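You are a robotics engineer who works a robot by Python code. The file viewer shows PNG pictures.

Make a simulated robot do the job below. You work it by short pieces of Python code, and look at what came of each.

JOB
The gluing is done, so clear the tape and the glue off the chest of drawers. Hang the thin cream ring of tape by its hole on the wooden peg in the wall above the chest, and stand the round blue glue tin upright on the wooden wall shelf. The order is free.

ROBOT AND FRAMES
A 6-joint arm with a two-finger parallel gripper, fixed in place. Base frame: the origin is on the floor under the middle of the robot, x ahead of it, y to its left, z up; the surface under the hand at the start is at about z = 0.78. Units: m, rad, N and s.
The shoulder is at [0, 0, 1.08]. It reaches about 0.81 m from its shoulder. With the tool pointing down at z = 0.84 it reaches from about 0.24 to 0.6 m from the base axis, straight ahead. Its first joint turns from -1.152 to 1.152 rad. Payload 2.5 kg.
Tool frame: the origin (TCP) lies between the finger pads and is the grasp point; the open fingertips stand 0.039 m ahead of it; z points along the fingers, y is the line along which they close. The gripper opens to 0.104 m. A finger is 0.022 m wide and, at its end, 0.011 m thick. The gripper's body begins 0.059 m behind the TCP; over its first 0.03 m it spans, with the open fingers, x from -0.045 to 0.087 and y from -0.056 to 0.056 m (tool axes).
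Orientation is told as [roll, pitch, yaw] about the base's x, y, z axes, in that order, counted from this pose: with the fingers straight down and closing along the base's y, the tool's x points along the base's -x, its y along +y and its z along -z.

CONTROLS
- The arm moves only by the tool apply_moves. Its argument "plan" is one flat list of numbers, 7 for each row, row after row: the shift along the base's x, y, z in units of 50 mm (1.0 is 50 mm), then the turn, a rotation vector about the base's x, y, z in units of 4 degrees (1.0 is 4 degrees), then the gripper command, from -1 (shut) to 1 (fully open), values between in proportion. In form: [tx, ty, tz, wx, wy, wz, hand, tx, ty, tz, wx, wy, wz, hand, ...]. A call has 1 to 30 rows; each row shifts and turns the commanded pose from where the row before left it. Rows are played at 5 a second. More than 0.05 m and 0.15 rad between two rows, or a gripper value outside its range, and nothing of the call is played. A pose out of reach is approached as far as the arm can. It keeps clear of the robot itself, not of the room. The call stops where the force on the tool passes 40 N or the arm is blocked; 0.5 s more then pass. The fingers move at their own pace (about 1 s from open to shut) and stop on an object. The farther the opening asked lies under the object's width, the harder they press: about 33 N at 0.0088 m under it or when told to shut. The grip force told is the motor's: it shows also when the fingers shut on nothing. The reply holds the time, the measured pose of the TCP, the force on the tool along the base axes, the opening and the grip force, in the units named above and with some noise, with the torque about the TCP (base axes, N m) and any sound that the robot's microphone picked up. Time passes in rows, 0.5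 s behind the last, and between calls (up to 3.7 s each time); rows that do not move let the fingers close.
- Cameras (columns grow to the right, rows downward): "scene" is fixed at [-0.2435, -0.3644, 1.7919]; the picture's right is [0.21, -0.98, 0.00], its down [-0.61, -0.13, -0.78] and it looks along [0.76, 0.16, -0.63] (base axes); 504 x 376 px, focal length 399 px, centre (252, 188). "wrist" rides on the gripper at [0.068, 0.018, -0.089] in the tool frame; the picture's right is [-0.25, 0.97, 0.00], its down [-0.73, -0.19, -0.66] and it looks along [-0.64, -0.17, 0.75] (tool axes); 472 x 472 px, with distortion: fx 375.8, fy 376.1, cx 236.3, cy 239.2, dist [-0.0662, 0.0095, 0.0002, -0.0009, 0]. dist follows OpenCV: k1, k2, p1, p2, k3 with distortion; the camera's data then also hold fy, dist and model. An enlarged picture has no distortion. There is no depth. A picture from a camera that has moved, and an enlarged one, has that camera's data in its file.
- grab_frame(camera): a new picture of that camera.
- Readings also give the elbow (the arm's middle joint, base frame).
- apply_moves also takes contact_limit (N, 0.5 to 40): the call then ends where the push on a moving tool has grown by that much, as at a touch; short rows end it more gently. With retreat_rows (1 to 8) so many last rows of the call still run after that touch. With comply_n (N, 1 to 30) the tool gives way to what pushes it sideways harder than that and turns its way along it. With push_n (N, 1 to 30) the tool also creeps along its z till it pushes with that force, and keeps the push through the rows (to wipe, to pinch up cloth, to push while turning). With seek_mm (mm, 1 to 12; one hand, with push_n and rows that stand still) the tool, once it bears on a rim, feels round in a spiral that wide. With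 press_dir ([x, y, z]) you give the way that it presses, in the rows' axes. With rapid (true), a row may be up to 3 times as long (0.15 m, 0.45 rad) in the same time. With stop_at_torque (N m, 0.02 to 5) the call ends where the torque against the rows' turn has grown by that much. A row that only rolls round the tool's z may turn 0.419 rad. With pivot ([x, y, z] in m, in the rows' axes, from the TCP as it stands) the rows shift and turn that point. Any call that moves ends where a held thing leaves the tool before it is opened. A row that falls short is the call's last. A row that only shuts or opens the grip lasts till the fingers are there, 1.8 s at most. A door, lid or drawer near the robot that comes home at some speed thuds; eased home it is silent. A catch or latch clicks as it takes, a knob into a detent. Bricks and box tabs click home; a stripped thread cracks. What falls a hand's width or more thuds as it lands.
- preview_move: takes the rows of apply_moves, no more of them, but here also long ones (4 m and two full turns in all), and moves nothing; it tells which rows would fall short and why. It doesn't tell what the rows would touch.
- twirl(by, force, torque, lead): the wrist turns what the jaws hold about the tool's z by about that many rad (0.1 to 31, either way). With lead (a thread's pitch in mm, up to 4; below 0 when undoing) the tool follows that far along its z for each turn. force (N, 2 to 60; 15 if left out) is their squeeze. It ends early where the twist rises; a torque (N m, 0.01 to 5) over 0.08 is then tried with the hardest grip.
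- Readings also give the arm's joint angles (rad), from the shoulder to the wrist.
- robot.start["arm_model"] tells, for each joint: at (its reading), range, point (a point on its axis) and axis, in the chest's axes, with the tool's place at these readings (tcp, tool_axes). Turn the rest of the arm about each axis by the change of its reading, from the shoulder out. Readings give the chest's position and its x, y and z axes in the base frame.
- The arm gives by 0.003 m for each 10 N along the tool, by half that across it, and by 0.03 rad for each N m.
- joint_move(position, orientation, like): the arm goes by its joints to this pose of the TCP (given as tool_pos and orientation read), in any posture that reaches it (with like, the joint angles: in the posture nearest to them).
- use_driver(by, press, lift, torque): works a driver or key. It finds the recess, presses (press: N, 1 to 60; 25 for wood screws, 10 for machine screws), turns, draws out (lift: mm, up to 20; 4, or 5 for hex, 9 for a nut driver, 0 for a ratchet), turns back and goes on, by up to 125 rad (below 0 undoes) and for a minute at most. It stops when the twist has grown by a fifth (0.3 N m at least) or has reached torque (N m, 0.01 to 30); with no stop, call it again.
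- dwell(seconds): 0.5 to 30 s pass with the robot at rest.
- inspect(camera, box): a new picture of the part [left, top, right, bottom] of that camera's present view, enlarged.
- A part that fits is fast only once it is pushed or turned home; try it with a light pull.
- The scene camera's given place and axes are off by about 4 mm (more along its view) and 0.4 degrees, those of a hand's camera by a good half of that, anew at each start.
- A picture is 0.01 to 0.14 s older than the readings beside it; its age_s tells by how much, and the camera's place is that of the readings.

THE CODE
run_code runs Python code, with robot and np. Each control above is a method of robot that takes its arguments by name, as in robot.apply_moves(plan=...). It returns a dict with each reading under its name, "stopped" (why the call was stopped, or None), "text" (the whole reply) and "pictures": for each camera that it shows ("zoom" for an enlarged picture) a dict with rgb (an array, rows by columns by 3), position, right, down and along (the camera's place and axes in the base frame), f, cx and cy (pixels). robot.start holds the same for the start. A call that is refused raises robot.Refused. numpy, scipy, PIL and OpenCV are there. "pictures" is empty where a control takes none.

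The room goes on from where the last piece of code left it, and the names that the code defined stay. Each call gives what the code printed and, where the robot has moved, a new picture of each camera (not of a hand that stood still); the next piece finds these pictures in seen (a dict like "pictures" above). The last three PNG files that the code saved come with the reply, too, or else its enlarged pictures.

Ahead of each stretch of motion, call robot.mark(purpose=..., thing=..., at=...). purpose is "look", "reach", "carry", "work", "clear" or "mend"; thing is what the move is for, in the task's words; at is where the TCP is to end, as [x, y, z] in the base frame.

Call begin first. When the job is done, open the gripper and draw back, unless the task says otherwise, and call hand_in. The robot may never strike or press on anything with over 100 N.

Request:
begin()

```text
The code runs in /workdir/runs/start0.
t: 0.0
tool_pos: [0.3386, -0.0331, 1.2814]
orientation: [0.0, 0.0, 0.0]
ft_force: [0.6, -0.1, 0.5]
moment: [0.01, 0.02, 0.02]
opening: 0.1043
finger_force: 0.1
joint angles: [0.098, 0.173, 0.0, 1.159, -0.824, 2.274, -0.922]
elbow: [0.0842, -0.01, 1.3984]
chest position: [-0.0002, 0.0, 1.0802]
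chest axes: [[1.0, 0.0, 0.0], [0.0, 1.0, 0.0], [0.0, 0.0, 1.0]]
at 0 s; pictures: scene, wrist
```

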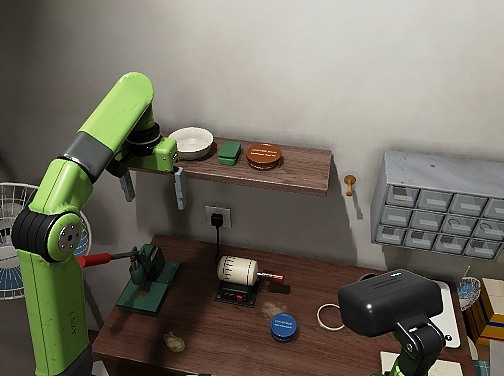

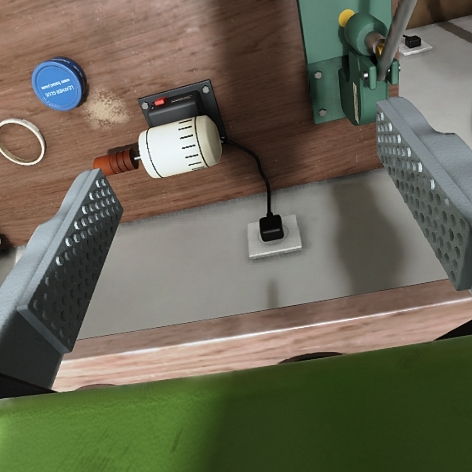

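```python
import cv2
from PIL import Image
print(robot.start.keys())
for k,v in robot.start.items():
    if k!='pictures': print(k,v)
for c,p in robot.start['pictures'].items():
    print(c,{k:v for k,v in p.items() if k!='rgb'})
print([m for m in dir(robot) if not m.startswith('_')])
r=robot.inspect(camera='scene',box=[250,280,370,370])
z1=r['pictures']['zoom']
print({k:v for k,v in z1.items() if k!='rgb'}, z1['rgb'].shape)
r=robot.inspect(camera='scene',box=[310,155,390,215])
z2=r['pictures']['zoom']
r=robot.inspect(camera='scene',box=[160,100,360,250])
z3=r['pictures']['zoom']
```

```text
dict_keys(['stopped', 'text', 't', 'tool_pos', 'orientation', 'ft_force', 'moment', 'opening', 'finger_force', 'joint angles', 'elbow', 'chest position', 'chest axes', 'pictures', 'arm_model'])
stopped None
text t: 0.0
tool_pos: [0.3386, -0.0331, 1.2814]
orientation: [0.0, 0.0, 0.0]
ft_force: [0.6, -0.1, 0.5]
moment: [0.01, 0.02, 0.02]
opening: 0.1043
finger_force: 0.1
joint angles: [0.098, 0.173, 0.0, 1.159, -0.824, 2.274, -0.922]
elbow: [0.0842, -0.01, 1.3984]
chest position: [-0.0002, 0.0, 1.0802]
chest axes: [[1.0, 0.0, 0.0], [0.0, 1.0, 0.0], [0.0, 0.0, 1.0]]
t 0.0
tool_pos [0.3386, -0.0331, 1.2814]
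orientation [0.0, 0.0, 0.0]
ft_force [0.6, -0.1, 0.5]
moment [0.01, 0.02, 0.02]
opening 0.1043
finger_force 0.1
joint angles [0.098, 0.173, 0.0, 1.159, -0.824, 2.274, -0.922]
elbow [0.0842, -0.01, 1.3984]
chest position [-0.0002, 0.0, 1.0802]
chest axes [[1.0, 0.0, 0.0], [0.0, 1.0, 0.0], [0.0, 0.0, 1.0]]
arm_model {'at': [0.09774, 0.17296, 0.0, 1.15977, -0.82345, 2.27486, -0.92188], 'range': [[-1.11701, 1.11701], [-1.46608, 2.05949], [0.0, 0.0], [0.03491, 2.56563], [-2.86234, 2.86234], [-2.86234, 2.86234], [-3.00197, 3.00197]], 'point': [[0.0, 0.0, -0.115], [0.0, 0.0, 0.0], [0.017, -0.0017, 0.0975], [0.0833, -0.0082, 0.3204], [0.1605, -0.0157, 0.3673], [0.338, -0.0332, 0.4106], [0.3381, -0.0331, 0.3466]], 'axis': [[0.0, 0.0, -1.0], [0.0976, 0.9952, 0.0], [0.0, 0.0, 0.0], [0.0976, 0.9952, 0.0], [0.9671, -0.0949, 0.2359], [0.6903, 0.5236, -0.4993], [0.0008, 0.0007, -1.0]], 'slides': [False, False, False, False, False, False, False], 'tcp': [0.3382, -0.033, 0.2022], 'tool_axes': [[-1.0, 0.0, -0.0008], [0.0, 1.0, 0.0006], [0.0008, 0.0007, -1.0]]}
scene {'position': array([-0.2435, -0.3644,  1.7919]), 'right': array([ 0.2061, -0.9785,  0.    ]), 'down': array([-0.6131, -0.1291, -0.7794]), 'along': array([ 0.7626,  0.1606, -0.6266]), 'f': 398.7, 'cx': 252.0, 'cy': 188.0, 'age_s': 0.044}
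wrist {'position': array([ 0.2702, -0.0157,  1.371 ]), 'right': array([0.2534, 0.9674, 0.0012]), 'down': array([ 0.7274, -0.1914,  0.659 ]), 'along': array([ 0.6377, -0.166 , -0.7522]), 'f': 375.8, 'cx': 236.3, 'cy': 239.2, 'fy': 376.1, 'dist': array([-0.0662,  0.0095,  0.0002, -0.0009,  0.    ]), 'model': 'radial', 'age_s': 0.043}
['Refused', 'start']
{'position': array([-0.2435, -0.3644,  1.7919]), 'right': array([ 0.2061, -0.9785,  0.    ]), 'down': array([-0.6131, -0.1291, -0.7794]), 'along': array([ 0.7626,  0.1606, -0.6266]), 'f': 1665.8, 'cx': 9.7, 'cy': -384.4, 'age_s': 0.044} (376, 504, 3)
at 0 s; pictures: 002_zoom.png, 003_zoom.png, 004_zoom.png
```

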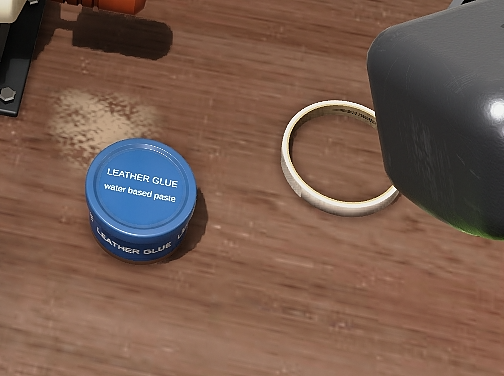

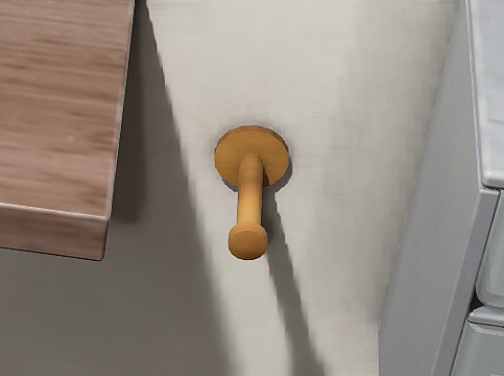

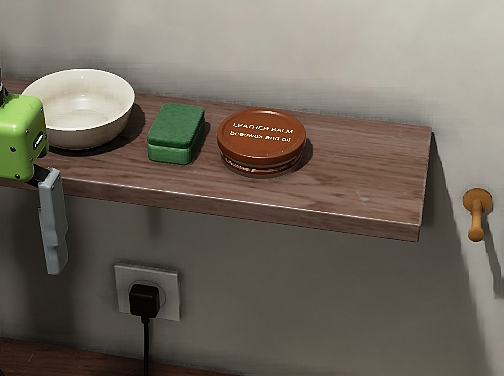

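```python
r=robot.inspect(camera='scene',box=[300,230,504,376])
z4=r['pictures']['zoom']
r=robot.inspect(camera='wrist',box=[0,40,160,200])
z5=r['pictures']['zoom']
print({k:v for k,v in z5.items() if k!='rgb'}, z5['rgb'].shape)
S0=robot.start['pictures']['scene']; W0=robot.start['pictures']['wrist']
Image.fromarray(S0['rgb']).resize((1512,1128),Image.LANCZOS).save('s0.png')
Image.fromarray(z4['rgb']).resize((1008,752),Image.LANCZOS).save('z4.png')
Image.fromarray(z5['rgb']).resize((944,944),Image.LANCZOS).save('z5.png')
```

```text
{'position': array([ 0.2702, -0.0157,  1.371 ]), 'right': array([0.2534, 0.9674, 0.0012]), 'down': array([ 0.7274, -0.1914,  0.659 ]), 'along': array([ 0.6377, -0.166 , -0.7522]), 'f': 1043.1, 'cx': 684.4, 'cy': 579.1, 'age_s': 0.043} (472, 472, 3)
at 0 s; pictures: s0.png, z4.png, z5.png
```

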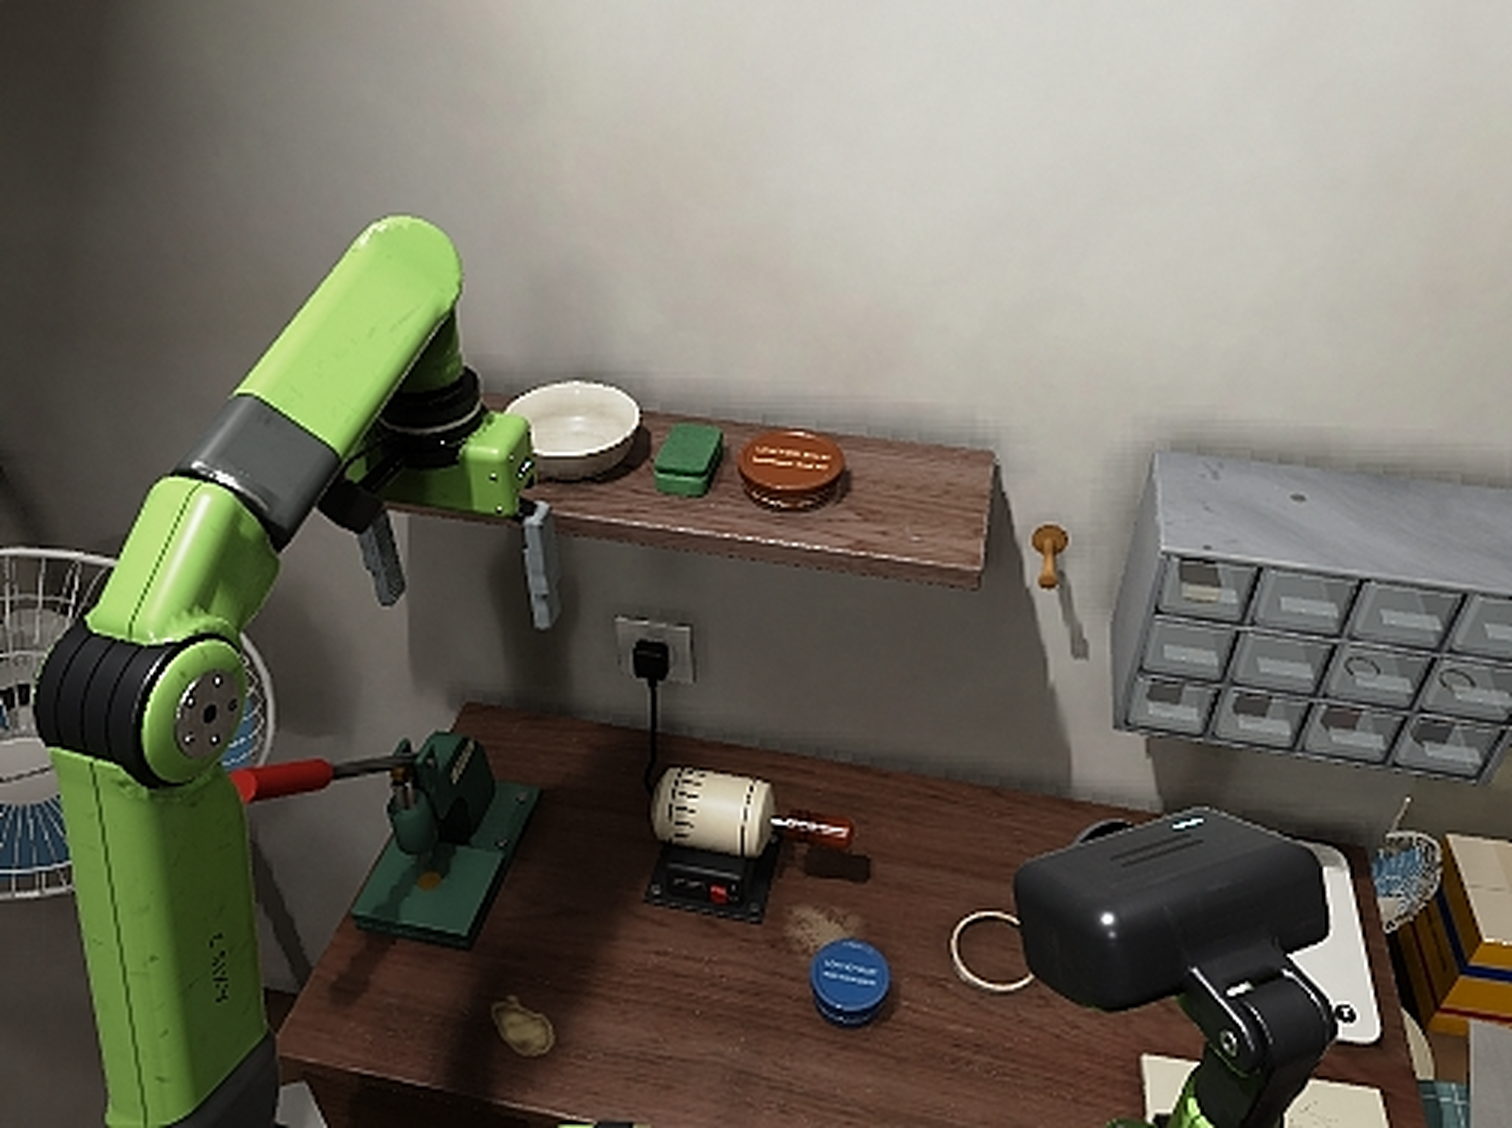

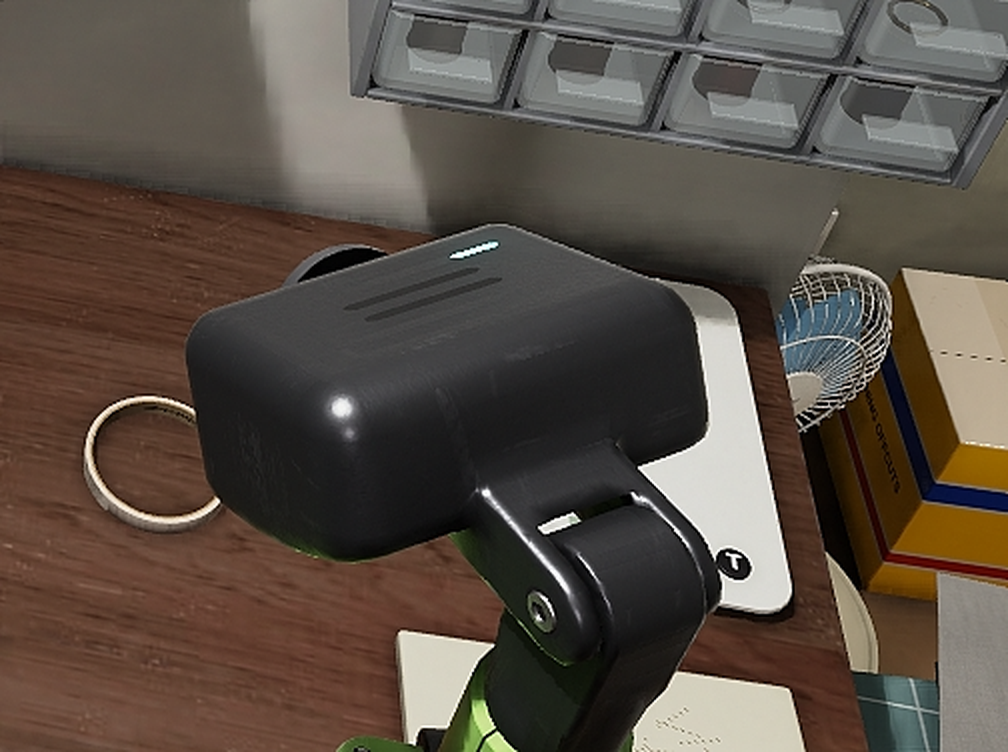

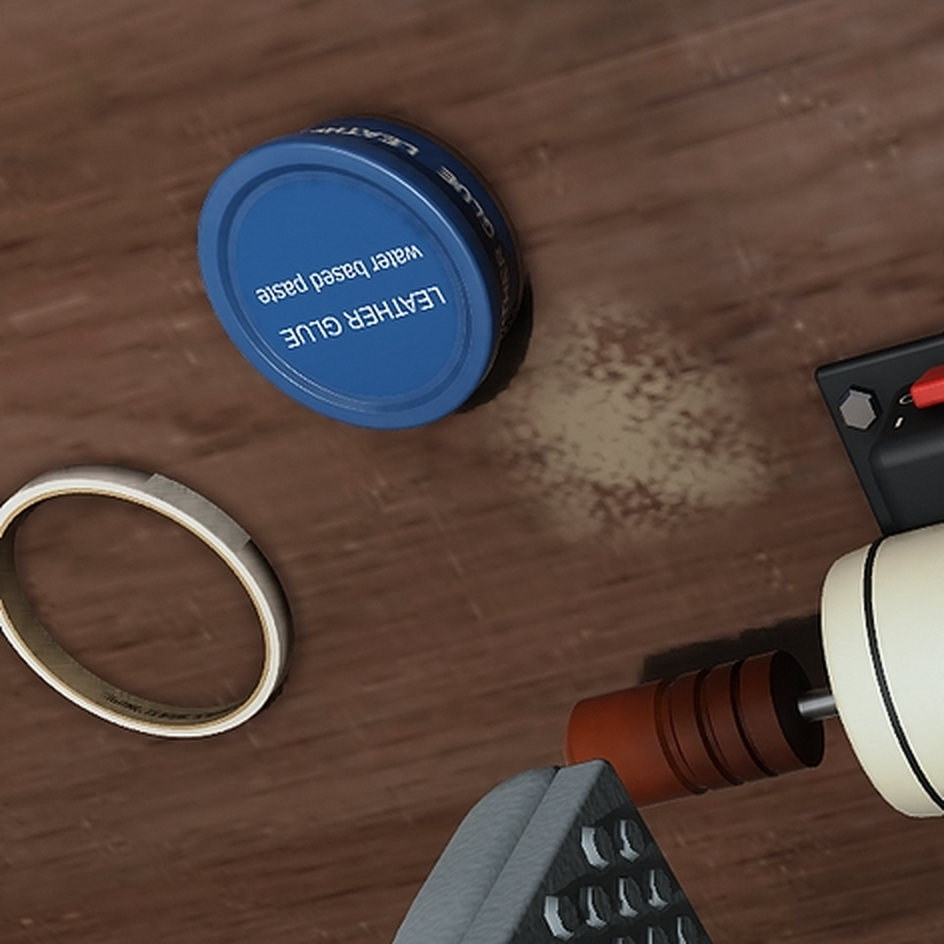

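```python
from scipy.spatial.transform import Rotation as Rot
from scipy.optimize import least_squares
def ray(p,u,v):
    if 'dist' in p:
        K=np.array([[p['f'],0,p['cx']],[0,p.get('fy',p['f']),p['cy']],[0,0,1]])
        x,y=cv2.undistortPoints(np.array([[[u,v]]],float),K,np.array(p['dist'],float))[0,0]
    else:
        x=(u-p['cx'])/p['f'];y=(v-p['cy'])/p['f']
    d=np.array(p['along'])+x*np.array(p['right'])+y*np.array(p['down'])
    return np.array(p['position'],float),d/np.linalg.norm(d)
def proj(p,X):
    X=np.atleast_2d(X)-np.array(p['position'])
    z=X@np.array(p['along']);x=X@np.array(p['right'])/z;y=X@np.array(p['down'])/z
    if 'dist' in p:
        k1,k2,p1,p2,k3=p['dist'];r2=x*x+y*y;s=1+k1*r2+k2*r2*r2+k3*r2**3
        x,y=x*s+2*p1*x*y+p2*(r2+2*x*x),y*s+p1*(r2+2*y*y)+2*p2*x*y
    return np.stack([p['cx']+p['f']*x,p['cy']+p.get('fy',p['f'])*y],1)
def onplane(p,u,v,ax,val):
    o,d=ray(p,u,v);return o+d*(val-o[ax])/d[ax]
def tri(obs):
    A=np.zeros((3,3));b=np.zeros(3);R=[]
    for p,u,v in obs:
        o,d=ray(p,u,v);M=np.eye(3)-np.outer(d,d);A+=M;b+=M@o;R.append((o,M))
    X=np.linalg.solve(A,b)
    return X,[float(np.linalg.norm(M@(X-o))) for o,M in R]
np.set_printoptions(precision=4,suppress=True)
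print('tin top',tri([(z1,141,186),(z5,349/2,281/2)]))
print('ring',tri([(z1,342,153),(z5,135/2,607/2)]))
def zoom(cam,box,name=None,s=2):
    z=robot.inspect(camera=cam,box=box)['pictures']['zoom']
    if name:
        h,w=z['rgb'].shape[:2]
        Image.fromarray(z['rgb']).resize((w*s,h*s),Image.LANCZOS).save(name)
    return z
za=zoom('scene',[190,190,270,250],'za.png')
zb=zoom('wrist',[235,195,315,275],'zb.png')
zc=zoom('wrist',[0,230,472,472],'zc.png')
```

```text
tin top (array([ 0.3839, -0.3213,  0.8071]), [0.0002776787161230979, 0.00027767871612310836])
ring (array([ 0.4573, -0.4532,  0.7792]), [0.001788118847531532, 0.001788118847531503])
at 0 s; pictures: za.png, zb.png, zc.png
```

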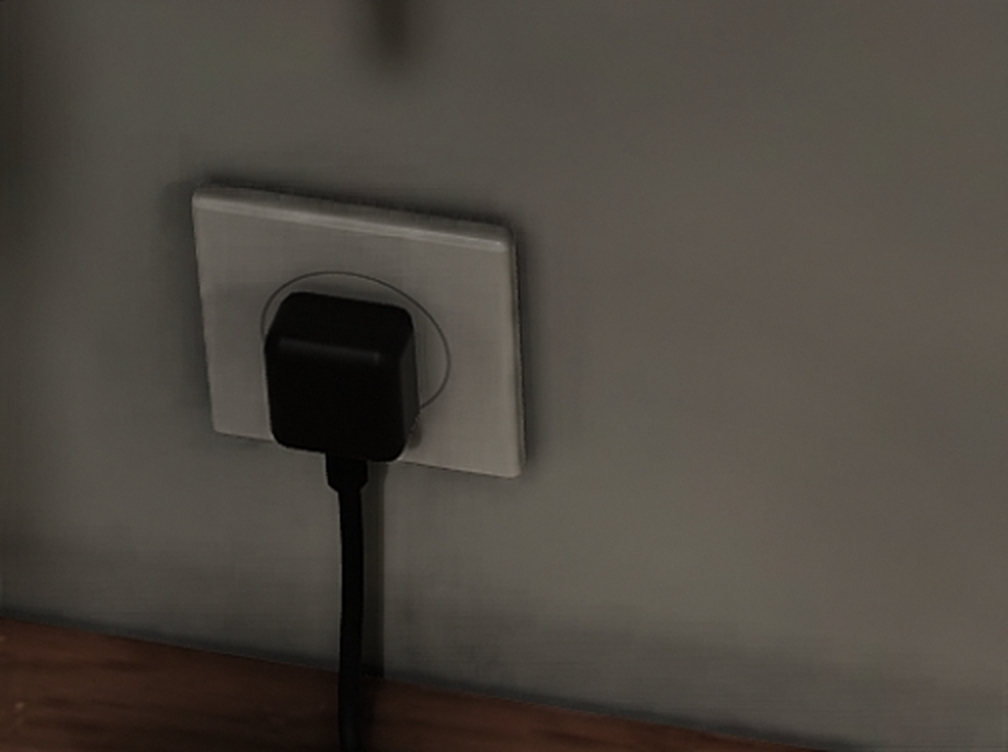

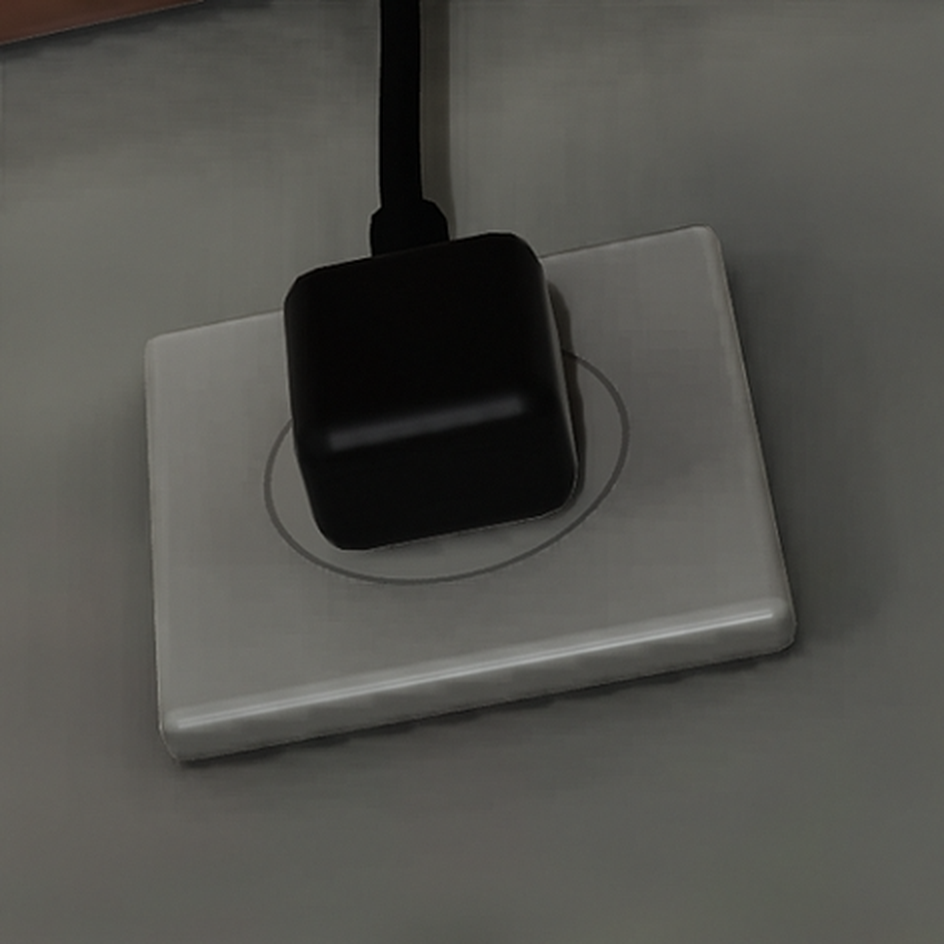

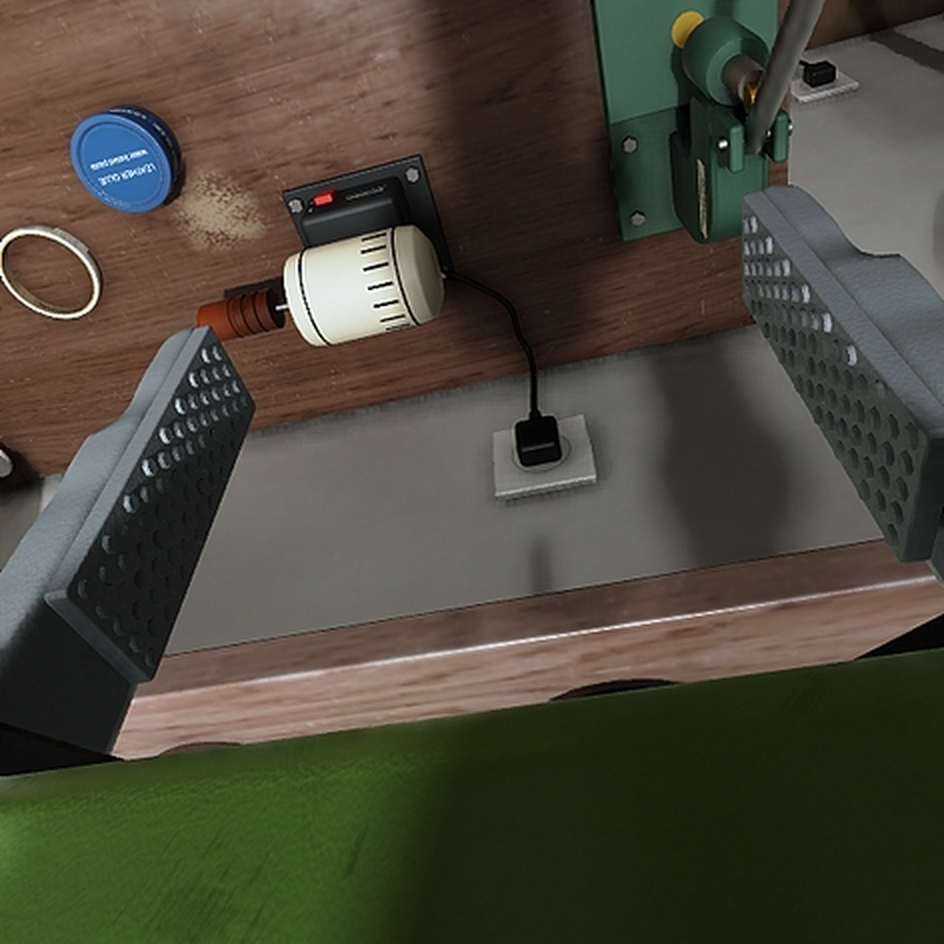

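```python
for a,b in [((214,430),(712,230)),((520,476),(148,340)),((512,232),(176,758)),((196,188),(792,645))]:
    print(tri([(za,a[0]/2,a[1]/2),(zb,b[0]/2,b[1]/2)]))
def plane2(p,a,b):
    o,d1=ray(p,*a);_,d2=ray(p,*b);n=np.cross(d1,d2);n/=np.linalg.norm(n);return n,n@o
def line_tri(p1,a1,b1,p2,a2,b2):
    n,c=plane2(p2,a2,b2);out=[]
    for q in (a1,b1):
        o,d=ray(p1,*q);out.append(o+d*(c-n@o)/(n@d))
    return out
print('shelf edge',line_tri(z3,(70,177),(419,225),zc,(140/2,696/2),(930/2,578/2)))
print('table back',line_tri(S0,(470/3,704/3),(1130/3,812/3),zc,(255/2,431/2),(750/2,323/2)))
zd=zoom('scene',[270,130,350,200],'zd.png')
ze=zoom('scene',[260,303,310,348],'ze.png')
zf=zoom('scene',[305,295,355,340],'zf.png')
```

```text
(array([ 0.6775, -0.0156,  0.854 ]), [0.0016133088506117082, 0.0016133088506118272])
(array([ 0.6762, -0.1006,  0.8549]), [0.001307419774753555, 0.0013074197747534784])
(array([ 0.6811, -0.1001,  0.9385]), [0.0020635616138048483, 0.0020635616138047538])
(array([ 0.681 , -0.0159,  0.9387]), [0.0023535411819467144, 0.0023535411819466975])
shelf edge [array([ 0.4987, -0.0456,  1.2101]), array([ 0.4725, -0.3851,  1.2269])]
table back [array([0.6974, 0.1921, 0.7391]), array([ 0.7227, -0.602 ,  0.7038])]
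at 0 s; pictures: zd.png, ze.png, zf.png
```

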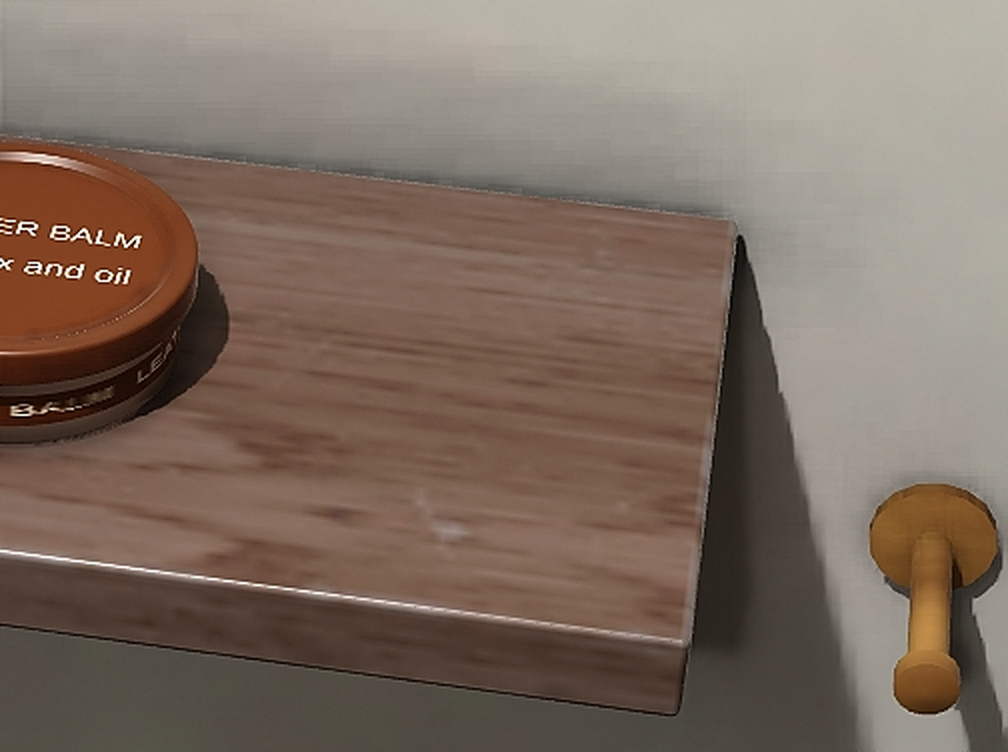

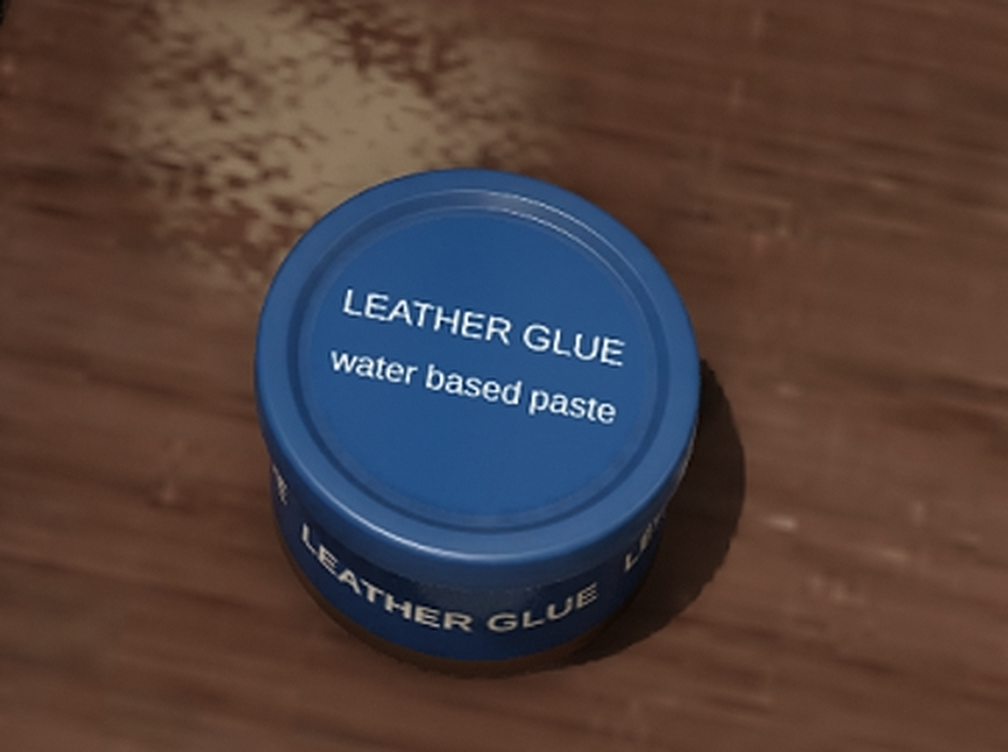

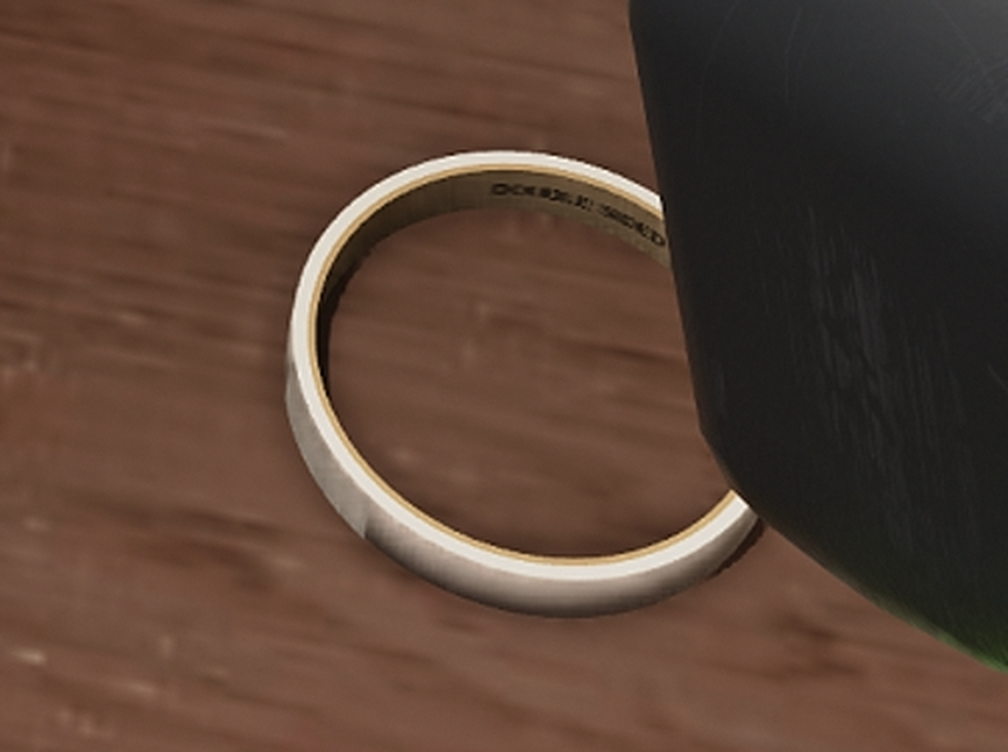

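```python
for wx in (0.675,0.687,0.70):
    c=onplane(zd,737/2,221/2,0,wx)
    f=onplane(zd,690/2,642/2,2,c[2]); f2=onplane(zd,0,550/2,2,c[2])
    fb=onplane(zd,680/2,714/2,0,f[0])
    print(wx,'shelf back corner',c,'front corner',f,f2,'below',fb)
    print('  back left',onplane(zd,0,135/2,0,wx),onplane(z3,0,78,0,wx))
    pb=onplane(zd,933/2,540/2,0,wx-0.005)
    print('  peg base',pb,'tip level',onplane(zd,927/2,688/2,2,pb[2]),'tip same y',onplane(zd,927/2,688/2,1,pb[1]))
    print('  balm right',onplane(zd,185/2,340/2,2,c[2]),onplane(zd,198/2,255/2,2,c[2]+0.03))
    print('  cabinet back left top',onplane(S0,1157/3,452/3,0,wx), onplane(S0,1160/3,548/3,2,onplane(S0,1157/3,452/3,0,wx)[2]))
for tz in (0.765,0.78):
    print(tz,[onplane(S0,u/3,v/3,2,tz) for u,v in [(470,704),(1130,812),(1365,845),(278,1055),(1418,1100)]])
zg=zoom('wrist',[20,45,100,125],'zg.png')
zh=zoom('wrist',[0,105,75,180],'zh.png')
```

```text
0.675 shelf back corner [ 0.675  -0.3887  1.2017] front corner [ 0.5048 -0.3876  1.2017] [ 0.5059 -0.2339  1.2017] below [ 0.5048 -0.3878  1.1812]
  back left [ 0.675  -0.2021  1.2026] [0.675  0.1005 1.2018]
  peg base [ 0.67   -0.4499  1.1149] tip level [ 0.6087 -0.4496  1.1149] tip same y [ 0.612  -0.4499  1.1123]
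  balm right [ 0.5957 -0.2621  1.2017] [ 0.5878 -0.265   1.2317]
  cabinet back left top [ 0.675  -0.5249  1.22  ] [ 0.5366 -0.5205  1.22  ]
0.687 shelf back corner [ 0.687  -0.3891  1.194 ] front corner [ 0.5145 -0.3879  1.194 ] [ 0.5157 -0.2322  1.194 ] below [ 0.5145 -0.3881  1.1732]
  back left [ 0.687  -0.2     1.1949] [0.687  0.1066 1.1941]
  peg base [ 0.682 -0.451  1.106] tip level [ 0.6199 -0.4507  1.106 ] tip same y [ 0.6232 -0.451   1.1033]
  balm right [ 0.6066 -0.2608  1.194 ] [ 0.5993 -0.2637  1.224 ]
  cabinet back left top [ 0.687  -0.527   1.2125] [ 0.5467 -0.5225  1.2125]
0.7 shelf back corner [ 0.7    -0.3894  1.1856] front corner [ 0.5251 -0.3882  1.1856] [ 0.5263 -0.2303  1.1856] below [ 0.5251 -0.3885  1.1646]
  back left [ 0.7    -0.1977  1.1865] [0.7    0.1131 1.1858]
  peg base [ 0.695  -0.4522  1.0964] tip level [ 0.632  -0.4519  1.0964] tip same y [ 0.6354 -0.4522  1.0937]
  balm right [ 0.6185 -0.2593  1.1856] [ 0.6117 -0.2622  1.2156]
  cabinet back left top [ 0.7    -0.5293  1.2044] [ 0.5578 -0.5247  1.2044]
0.765 [array([0.6743, 0.1784, 0.765 ]), array([ 0.6684, -0.5887,  0.765 ]), array([ 0.6741, -0.831 ,  0.765 ]), array([0.2214, 0.1766, 0.765 ]), array([ 0.3899, -0.8262,  0.765 ])]
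0.78 [array([0.6609, 0.1705, 0.78  ]), array([ 0.6551, -0.5854,  0.78  ]), array([ 0.6607, -0.8242,  0.78  ]), array([0.2146, 0.1687, 0.78  ]), array([ 0.3807, -0.8194,  0.78  ])]
at 0 s; pictures: zg.png, zh.png
```

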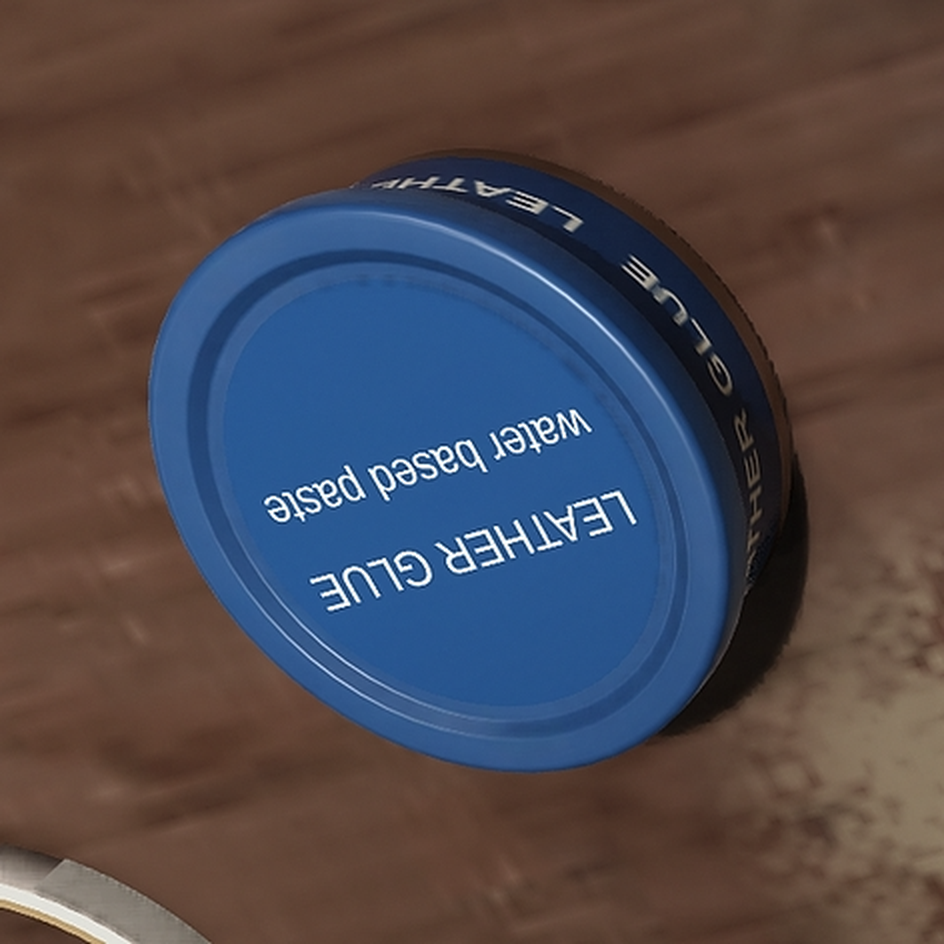

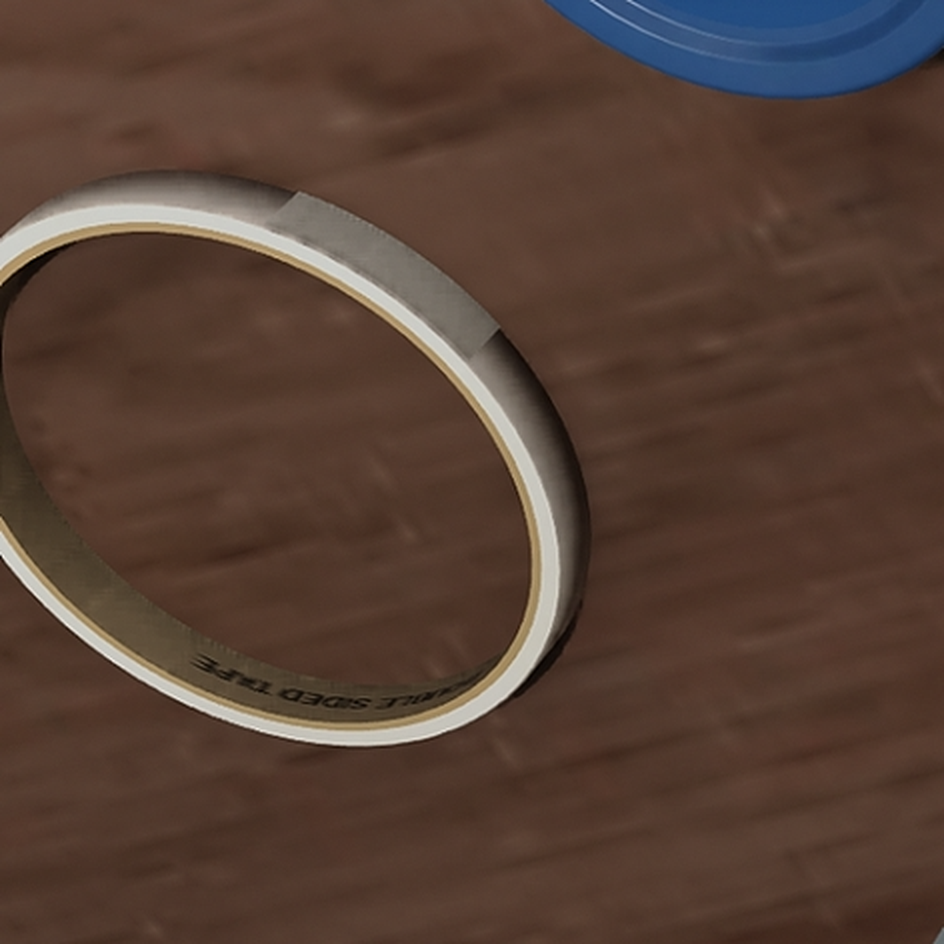

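```python
def circ(p,pts,z,s=2):
    P=np.array([onplane(p,u/s,v/s,2,z)[:2] for u,v in pts])
    A=np.c_[2*P,np.ones(len(P))];x=np.linalg.lstsq(A,(P**2).sum(1),rcond=None)[0]
    r=np.sqrt(x[2]+x[0]**2+x[1]**2)
    return x[:2],round(r,4),round(np.std(np.linalg.norm(P-x[:2],axis=1)),5)
print('L',tri([(ze,344/2,313/2),(zg,622/2,491/2)]))
print('E',tri([(ze,625/2,342/2),(zg,326/2,612/2)]))
print('w',tri([(ze,332/2,350/2),(zg,591/2,431/2)]))
print('tab',tri([(ze,362/2,538/2),(zh,298/2,192/2)]),tri([(ze,370/2,500/2),(zh,268/2,226/2)]))
ro_s=[(291,340),(305,265),(350,205),(420,165),(500,151),(580,160),(655,192),(750,507),(690,555),(580,580),(480,565),(400,522),(330,445)]
ri_s=[(317,340),(335,265),(380,210),(440,179),(510,170),(600,187),(660,218),(730,492),(670,540),(580,557),(480,541),(400,492),(340,418)]
ro_w=[(0,238),(70,210),(140,204),(268,227),(380,285),(470,360),(530,460),(559,570),(545,660),(480,722),(370,746),(250,727),(130,672),(50,608),(0,550)]
for z in (0.78,0.79,0.795):
    print(z,circ(zf,ro_s,z),circ(zf,ri_s,z),circ(zh,ro_w,z))
rb_s=[(286,400),(310,480),(362,538),(450,592),(560,617),(660,605),(730,565)]
rb_w=[(80,184),(170,170),(298,192),(400,245),(500,331),(570,440),(591,540)]
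for z in (0.765,0.77,0.78): print('bottom',z,circ(zf,rb_s,z),circ(zh,rb_w,z))
tt_s=[(256,350),(280,265),(350,196),(470,167),(590,195),(670,265),(700,360)]
tt_w=[(245,227),(175,300),(149,400),(180,535),(260,648),(380,738),(520,771),(640,740),(715,660)]
for z in (0.8,0.81,0.82): print('tin top',z,circ(ze,tt_s,z),circ(zg,tt_w,z))
tb_s=[(272,520),(300,590),(370,652),(480,678),(580,657),(640,600)]
tb_w=[(400,160),(470,148),(560,165),(660,220),(740,305),(785,400),(790,470)]
for z in (0.765,0.77,0.78): print('tin bot',z,circ(ze,tb_s,z),circ(zg,tb_w,z))
```

```text
L (array([ 0.3901, -0.2989,  0.8059]), [0.0017666797004524597, 0.0017666797004525154])
E (array([ 0.3937, -0.3455,  0.8073]), [0.001973046616716744, 0.001973046616716854])
w (array([ 0.382 , -0.2981,  0.8072]), [0.0016887068022709492, 0.0016887068022707966])
tab (array([ 0.3575, -0.3268,  0.8729]), [0.04543035336757036, 0.04543035336757025]) (array([ 0.3583, -0.3271,  0.8814]), [0.044814075446112885, 0.04481407544611285])
0.78 (array([ 0.4556, -0.4539]), np.float64(0.0424), np.float64(0.00021)) (array([ 0.4557, -0.4541]), np.float64(0.0382), np.float64(0.00015)) (array([ 0.4605, -0.4558]), np.float64(0.0427), np.float64(0.00036))
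0.79 (array([ 0.4487, -0.453 ]), np.float64(0.0419), np.float64(0.00021)) (array([ 0.4488, -0.4532]), np.float64(0.0378), np.float64(0.00015)) (array([ 0.4573, -0.4484]), np.float64(0.042), np.float64(0.00035))
0.795 (array([ 0.4452, -0.4526]), np.float64(0.0417), np.float64(0.00021)) (array([ 0.4453, -0.4528]), np.float64(0.0376), np.float64(0.00015)) (array([ 0.4557, -0.4446]), np.float64(0.0416), np.float64(0.00035))
bottom 0.765 (array([ 0.4592, -0.4543]), np.float64(0.0439), np.float64(0.00042)) (array([ 0.4616, -0.4589]), np.float64(0.043), np.float64(0.00011))
bottom 0.77 (array([ 0.4558, -0.4539]), np.float64(0.0437), np.float64(0.00042)) (array([ 0.46  , -0.4553]), np.float64(0.0427), np.float64(0.00011))
bottom 0.78 (array([ 0.449, -0.453]), np.float64(0.0432), np.float64(0.00041)) (array([ 0.4569, -0.448 ]), np.float64(0.0419), np.float64(0.00011))
tin top 0.8 (array([ 0.3883, -0.3211]), np.float64(0.0371), np.float64(0.00033)) (array([ 0.3879, -0.3274]), np.float64(0.0374), np.float64(0.00023))
tin top 0.81 (array([ 0.382 , -0.3216]), np.float64(0.0367), np.float64(0.00033)) (array([ 0.3858, -0.3219]), np.float64(0.0367), np.float64(0.00023))
tin top 0.82 (array([ 0.3756, -0.322 ]), np.float64(0.0364), np.float64(0.00032)) (array([ 0.3837, -0.3165]), np.float64(0.0361), np.float64(0.00022))
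tin bot 0.765 (array([ 0.3847, -0.3213]), np.float64(0.0338), np.float64(0.00024)) (array([ 0.3869, -0.3245]), np.float64(0.0334), np.float64(0.00019))
tin bot 0.77 (array([ 0.3816, -0.3215]), np.float64(0.0337), np.float64(0.00023)) (array([ 0.386, -0.322]), np.float64(0.0332), np.float64(0.00018))
tin bot 0.78 (array([ 0.3755, -0.322 ]), np.float64(0.0333), np.float64(0.00023)) (array([ 0.384 , -0.3169]), np.float64(0.0326), np.float64(0.00018))
at 0 s; pictures: none, as the robot has not moved
```

```python
AM=robot.start['arm_model'];CH=np.array([0,0,1.0802])
q0=np.array(AM['at']);PT=np.array(AM['point'])+CH;AX=np.array(AM['axis']);RG=np.array(AM['range'])
def fk(q):
    R=np.eye(3);t=np.zeros(3);pts=[]
    for i in range(7):
        pts.append(R@PT[i]+t)
        if i==2: continue
        a=AX[i]/np.linalg.norm(AX[i]);Ri=Rot.from_rotvec(a*(q[i]-q0[i])).as_matrix()
        t=t+R@(PT[i]-Ri@PT[i]);R=R@Ri
    return R@(np.array(AM['tcp'])+CH)+t,R@np.array(AM['tool_axes']).T,np.array(pts)
R0=np.diag([-1.,1,-1])
idx=[0,1,3,4,5,6]
def ik(p,R,qs):
    def f(x):
        q=np.zeros(7);q[idx]=x;pp,RR,_=fk(q)
        return np.r_[pp-p,0.2*Rot.from_matrix(RR@R.T).as_rotvec()]
    s=least_squares(f,np.clip(np.array(qs)[idx],RG[idx,0]+1e-4,RG[idx,1]-1e-4),bounds=(RG[idx,0],RG[idx,1]))
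    q=np.zeros(7);q[idx]=s.x;return q,float(np.linalg.norm(s.fun))
def ori(yaw,tilt,roll=0):
    return Rot.from_euler('z',yaw,degrees=True).as_matrix()@Rot.from_euler('y',-tilt,degrees=True).as_matrix()@R0@Rot.from_euler('z',roll,degrees=True).as_matrix()
for tilt in (20,30,40,45,50,55,60):
    R=ori(-30,tilt);p=np.array([0.585,-0.328,1.194+0.028])-0.018*R[:,2]
    q,e=ik(p,R,q0)
    R2=ori(-40,tilt);p2=np.array([0.385,-0.322,0.77+0.028])-0.018*R2[:,2]
    q2,e2=ik(p2,R2,q0)
    print(tilt,'shelf',q,round(e,4),'pick',q2,round(e2,4))
for yaw in (0,-45,-90,45):
    print('ring pick',yaw,ik(np.array([0.458,-0.454,0.811]),ori(yaw,0),q0))
for tilt in (5,10,15,20):
    R=ori(-45,tilt);print('ring pick tilt',tilt,ik(np.array([0.458,-0.454,0.776])-0.033*R[:,2],R,q0))
for yaw in (0,-15,-30):
  for tilt in (90,105):
    R=ori(yaw,tilt);print('peg',yaw,tilt,ik(np.array([0.655,-0.451,1.08])-0.033*R[:,2],R,q0))
zi=zoom('scene',[95,110,215,220],'zi.png')
```

```text
20 shelf [ 0.5094  0.944   0.      0.1831 -0.5383  1.7361 -0.5205] 0.0615 pick [ 0.6963  0.9678  0.      1.7443 -0.0307  0.093  -0.0141] 0.0
30 shelf [ 0.5085  0.9451  0.      0.1831 -0.4973  1.6344 -0.476 ] 0.0342 pick [ 0.6962  0.9653  0.      1.8921  0.0737 -0.2766  0.0673] 0.0
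40 shelf [ 0.5076  0.9491  0.      0.1832 -0.4583  1.5302 -0.4327] 0.007 pick [ 0.696   1.0011  0.      2.0038  0.1699 -0.6512  0.1668] 0.0
45 shelf [ 0.5071  0.795   0.      0.5373 -0.3442  1.2029 -0.3119] 0.0 pick [ 0.6959  1.033   0.      2.0447  0.2221 -0.8396  0.2195] 0.0
50 shelf [ 0.5067  0.6873  0.      0.8005 -0.2585  0.9108 -0.2163] 0.0 pick [ 0.6959  1.0732  0.      2.0749  0.2774 -1.0275  0.2751] 0.0
55 shelf [ 0.5063  0.6224  0.      0.9772 -0.1997  0.6758 -0.1425] 0.0 pick [ 0.6958  1.1208  0.      2.0939  0.3366 -1.2138  0.3345] 0.0
60 shelf [ 0.5059  0.5787  0.      1.116  -0.1566  0.4631 -0.0723] 0.0 pick [ 0.6957  1.1743  0.      2.1013  0.4    -1.397   0.398 ] 0.0
ring pick 0 (array([ 0.781 ,  1.5879,  0.    ,  0.1831, -0.4337,  1.4942, -1.2149]), 0.03152759623076123)
ring pick -45 (array([ 0.7811,  1.5879,  0.    ,  0.1831, -0.4337,  1.4942, -0.4295]), 0.03152614603271796)
ring pick -90 (array([ 0.7811,  1.5879,  0.    ,  0.1831, -0.4337,  1.4942,  0.3559]), 0.03151848566058105)
ring pick 45 (array([ 0.781 ,  1.5879,  0.    ,  0.1831, -0.4338,  1.4943, -2.0003]), 0.03152198660362633)
ring pick tilt 5 (array([ 0.7809,  1.5946,  0.    ,  0.1831, -0.4138,  1.4401, -0.4089]), 0.017246683756801762)
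ring pick tilt 10 (array([ 0.7808,  1.5991,  0.    ,  0.1831, -0.3955,  1.3888, -0.3898]), 0.002914722904509724)
ring pick tilt 15 (array([ 0.7806,  1.4024,  0.    ,  0.6441, -0.2601,  0.9727, -0.2528]), 4.313928825616111e-12)
ring pick tilt 20 (array([ 0.7804,  1.3168,  0.    ,  0.8704, -0.1842,  0.7029, -0.1743]), 2.0272478575745953e-13)
peg 0 90 (array([ 0.8233,  1.4885,  0.    ,  0.1833, -1.2245, -0.9398,  1.6794]), 0.007504019138192056)
peg 0 105 (array([ 0.81  ,  1.5853,  0.    ,  0.1832, -0.7857, -1.0301,  1.3684]), 0.01425423310546187)
peg -15 90 (array([ 0.7443,  1.2074,  0.    ,  0.8096, -0.6873, -0.7495,  0.9645]), 2.2162593657063057e-11)
peg -15 105 (array([ 0.7377,  1.3721,  0.    ,  0.6806, -0.3407, -1.0228,  0.831 ]), 5.539634618146945e-09)
peg -30 90 (array([ 0.6376,  1.1286,  0.    ,  0.9873, -0.0518, -0.6445,  0.351 ]), 1.722313341500185e-09)
peg -30 105 (array([ 0.6359,  1.2862,  0.    ,  0.8808,  0.1271, -1.0101,  0.3921]), 3.4513788769787153e-12)
at 0 s; pictures: zi.png
```

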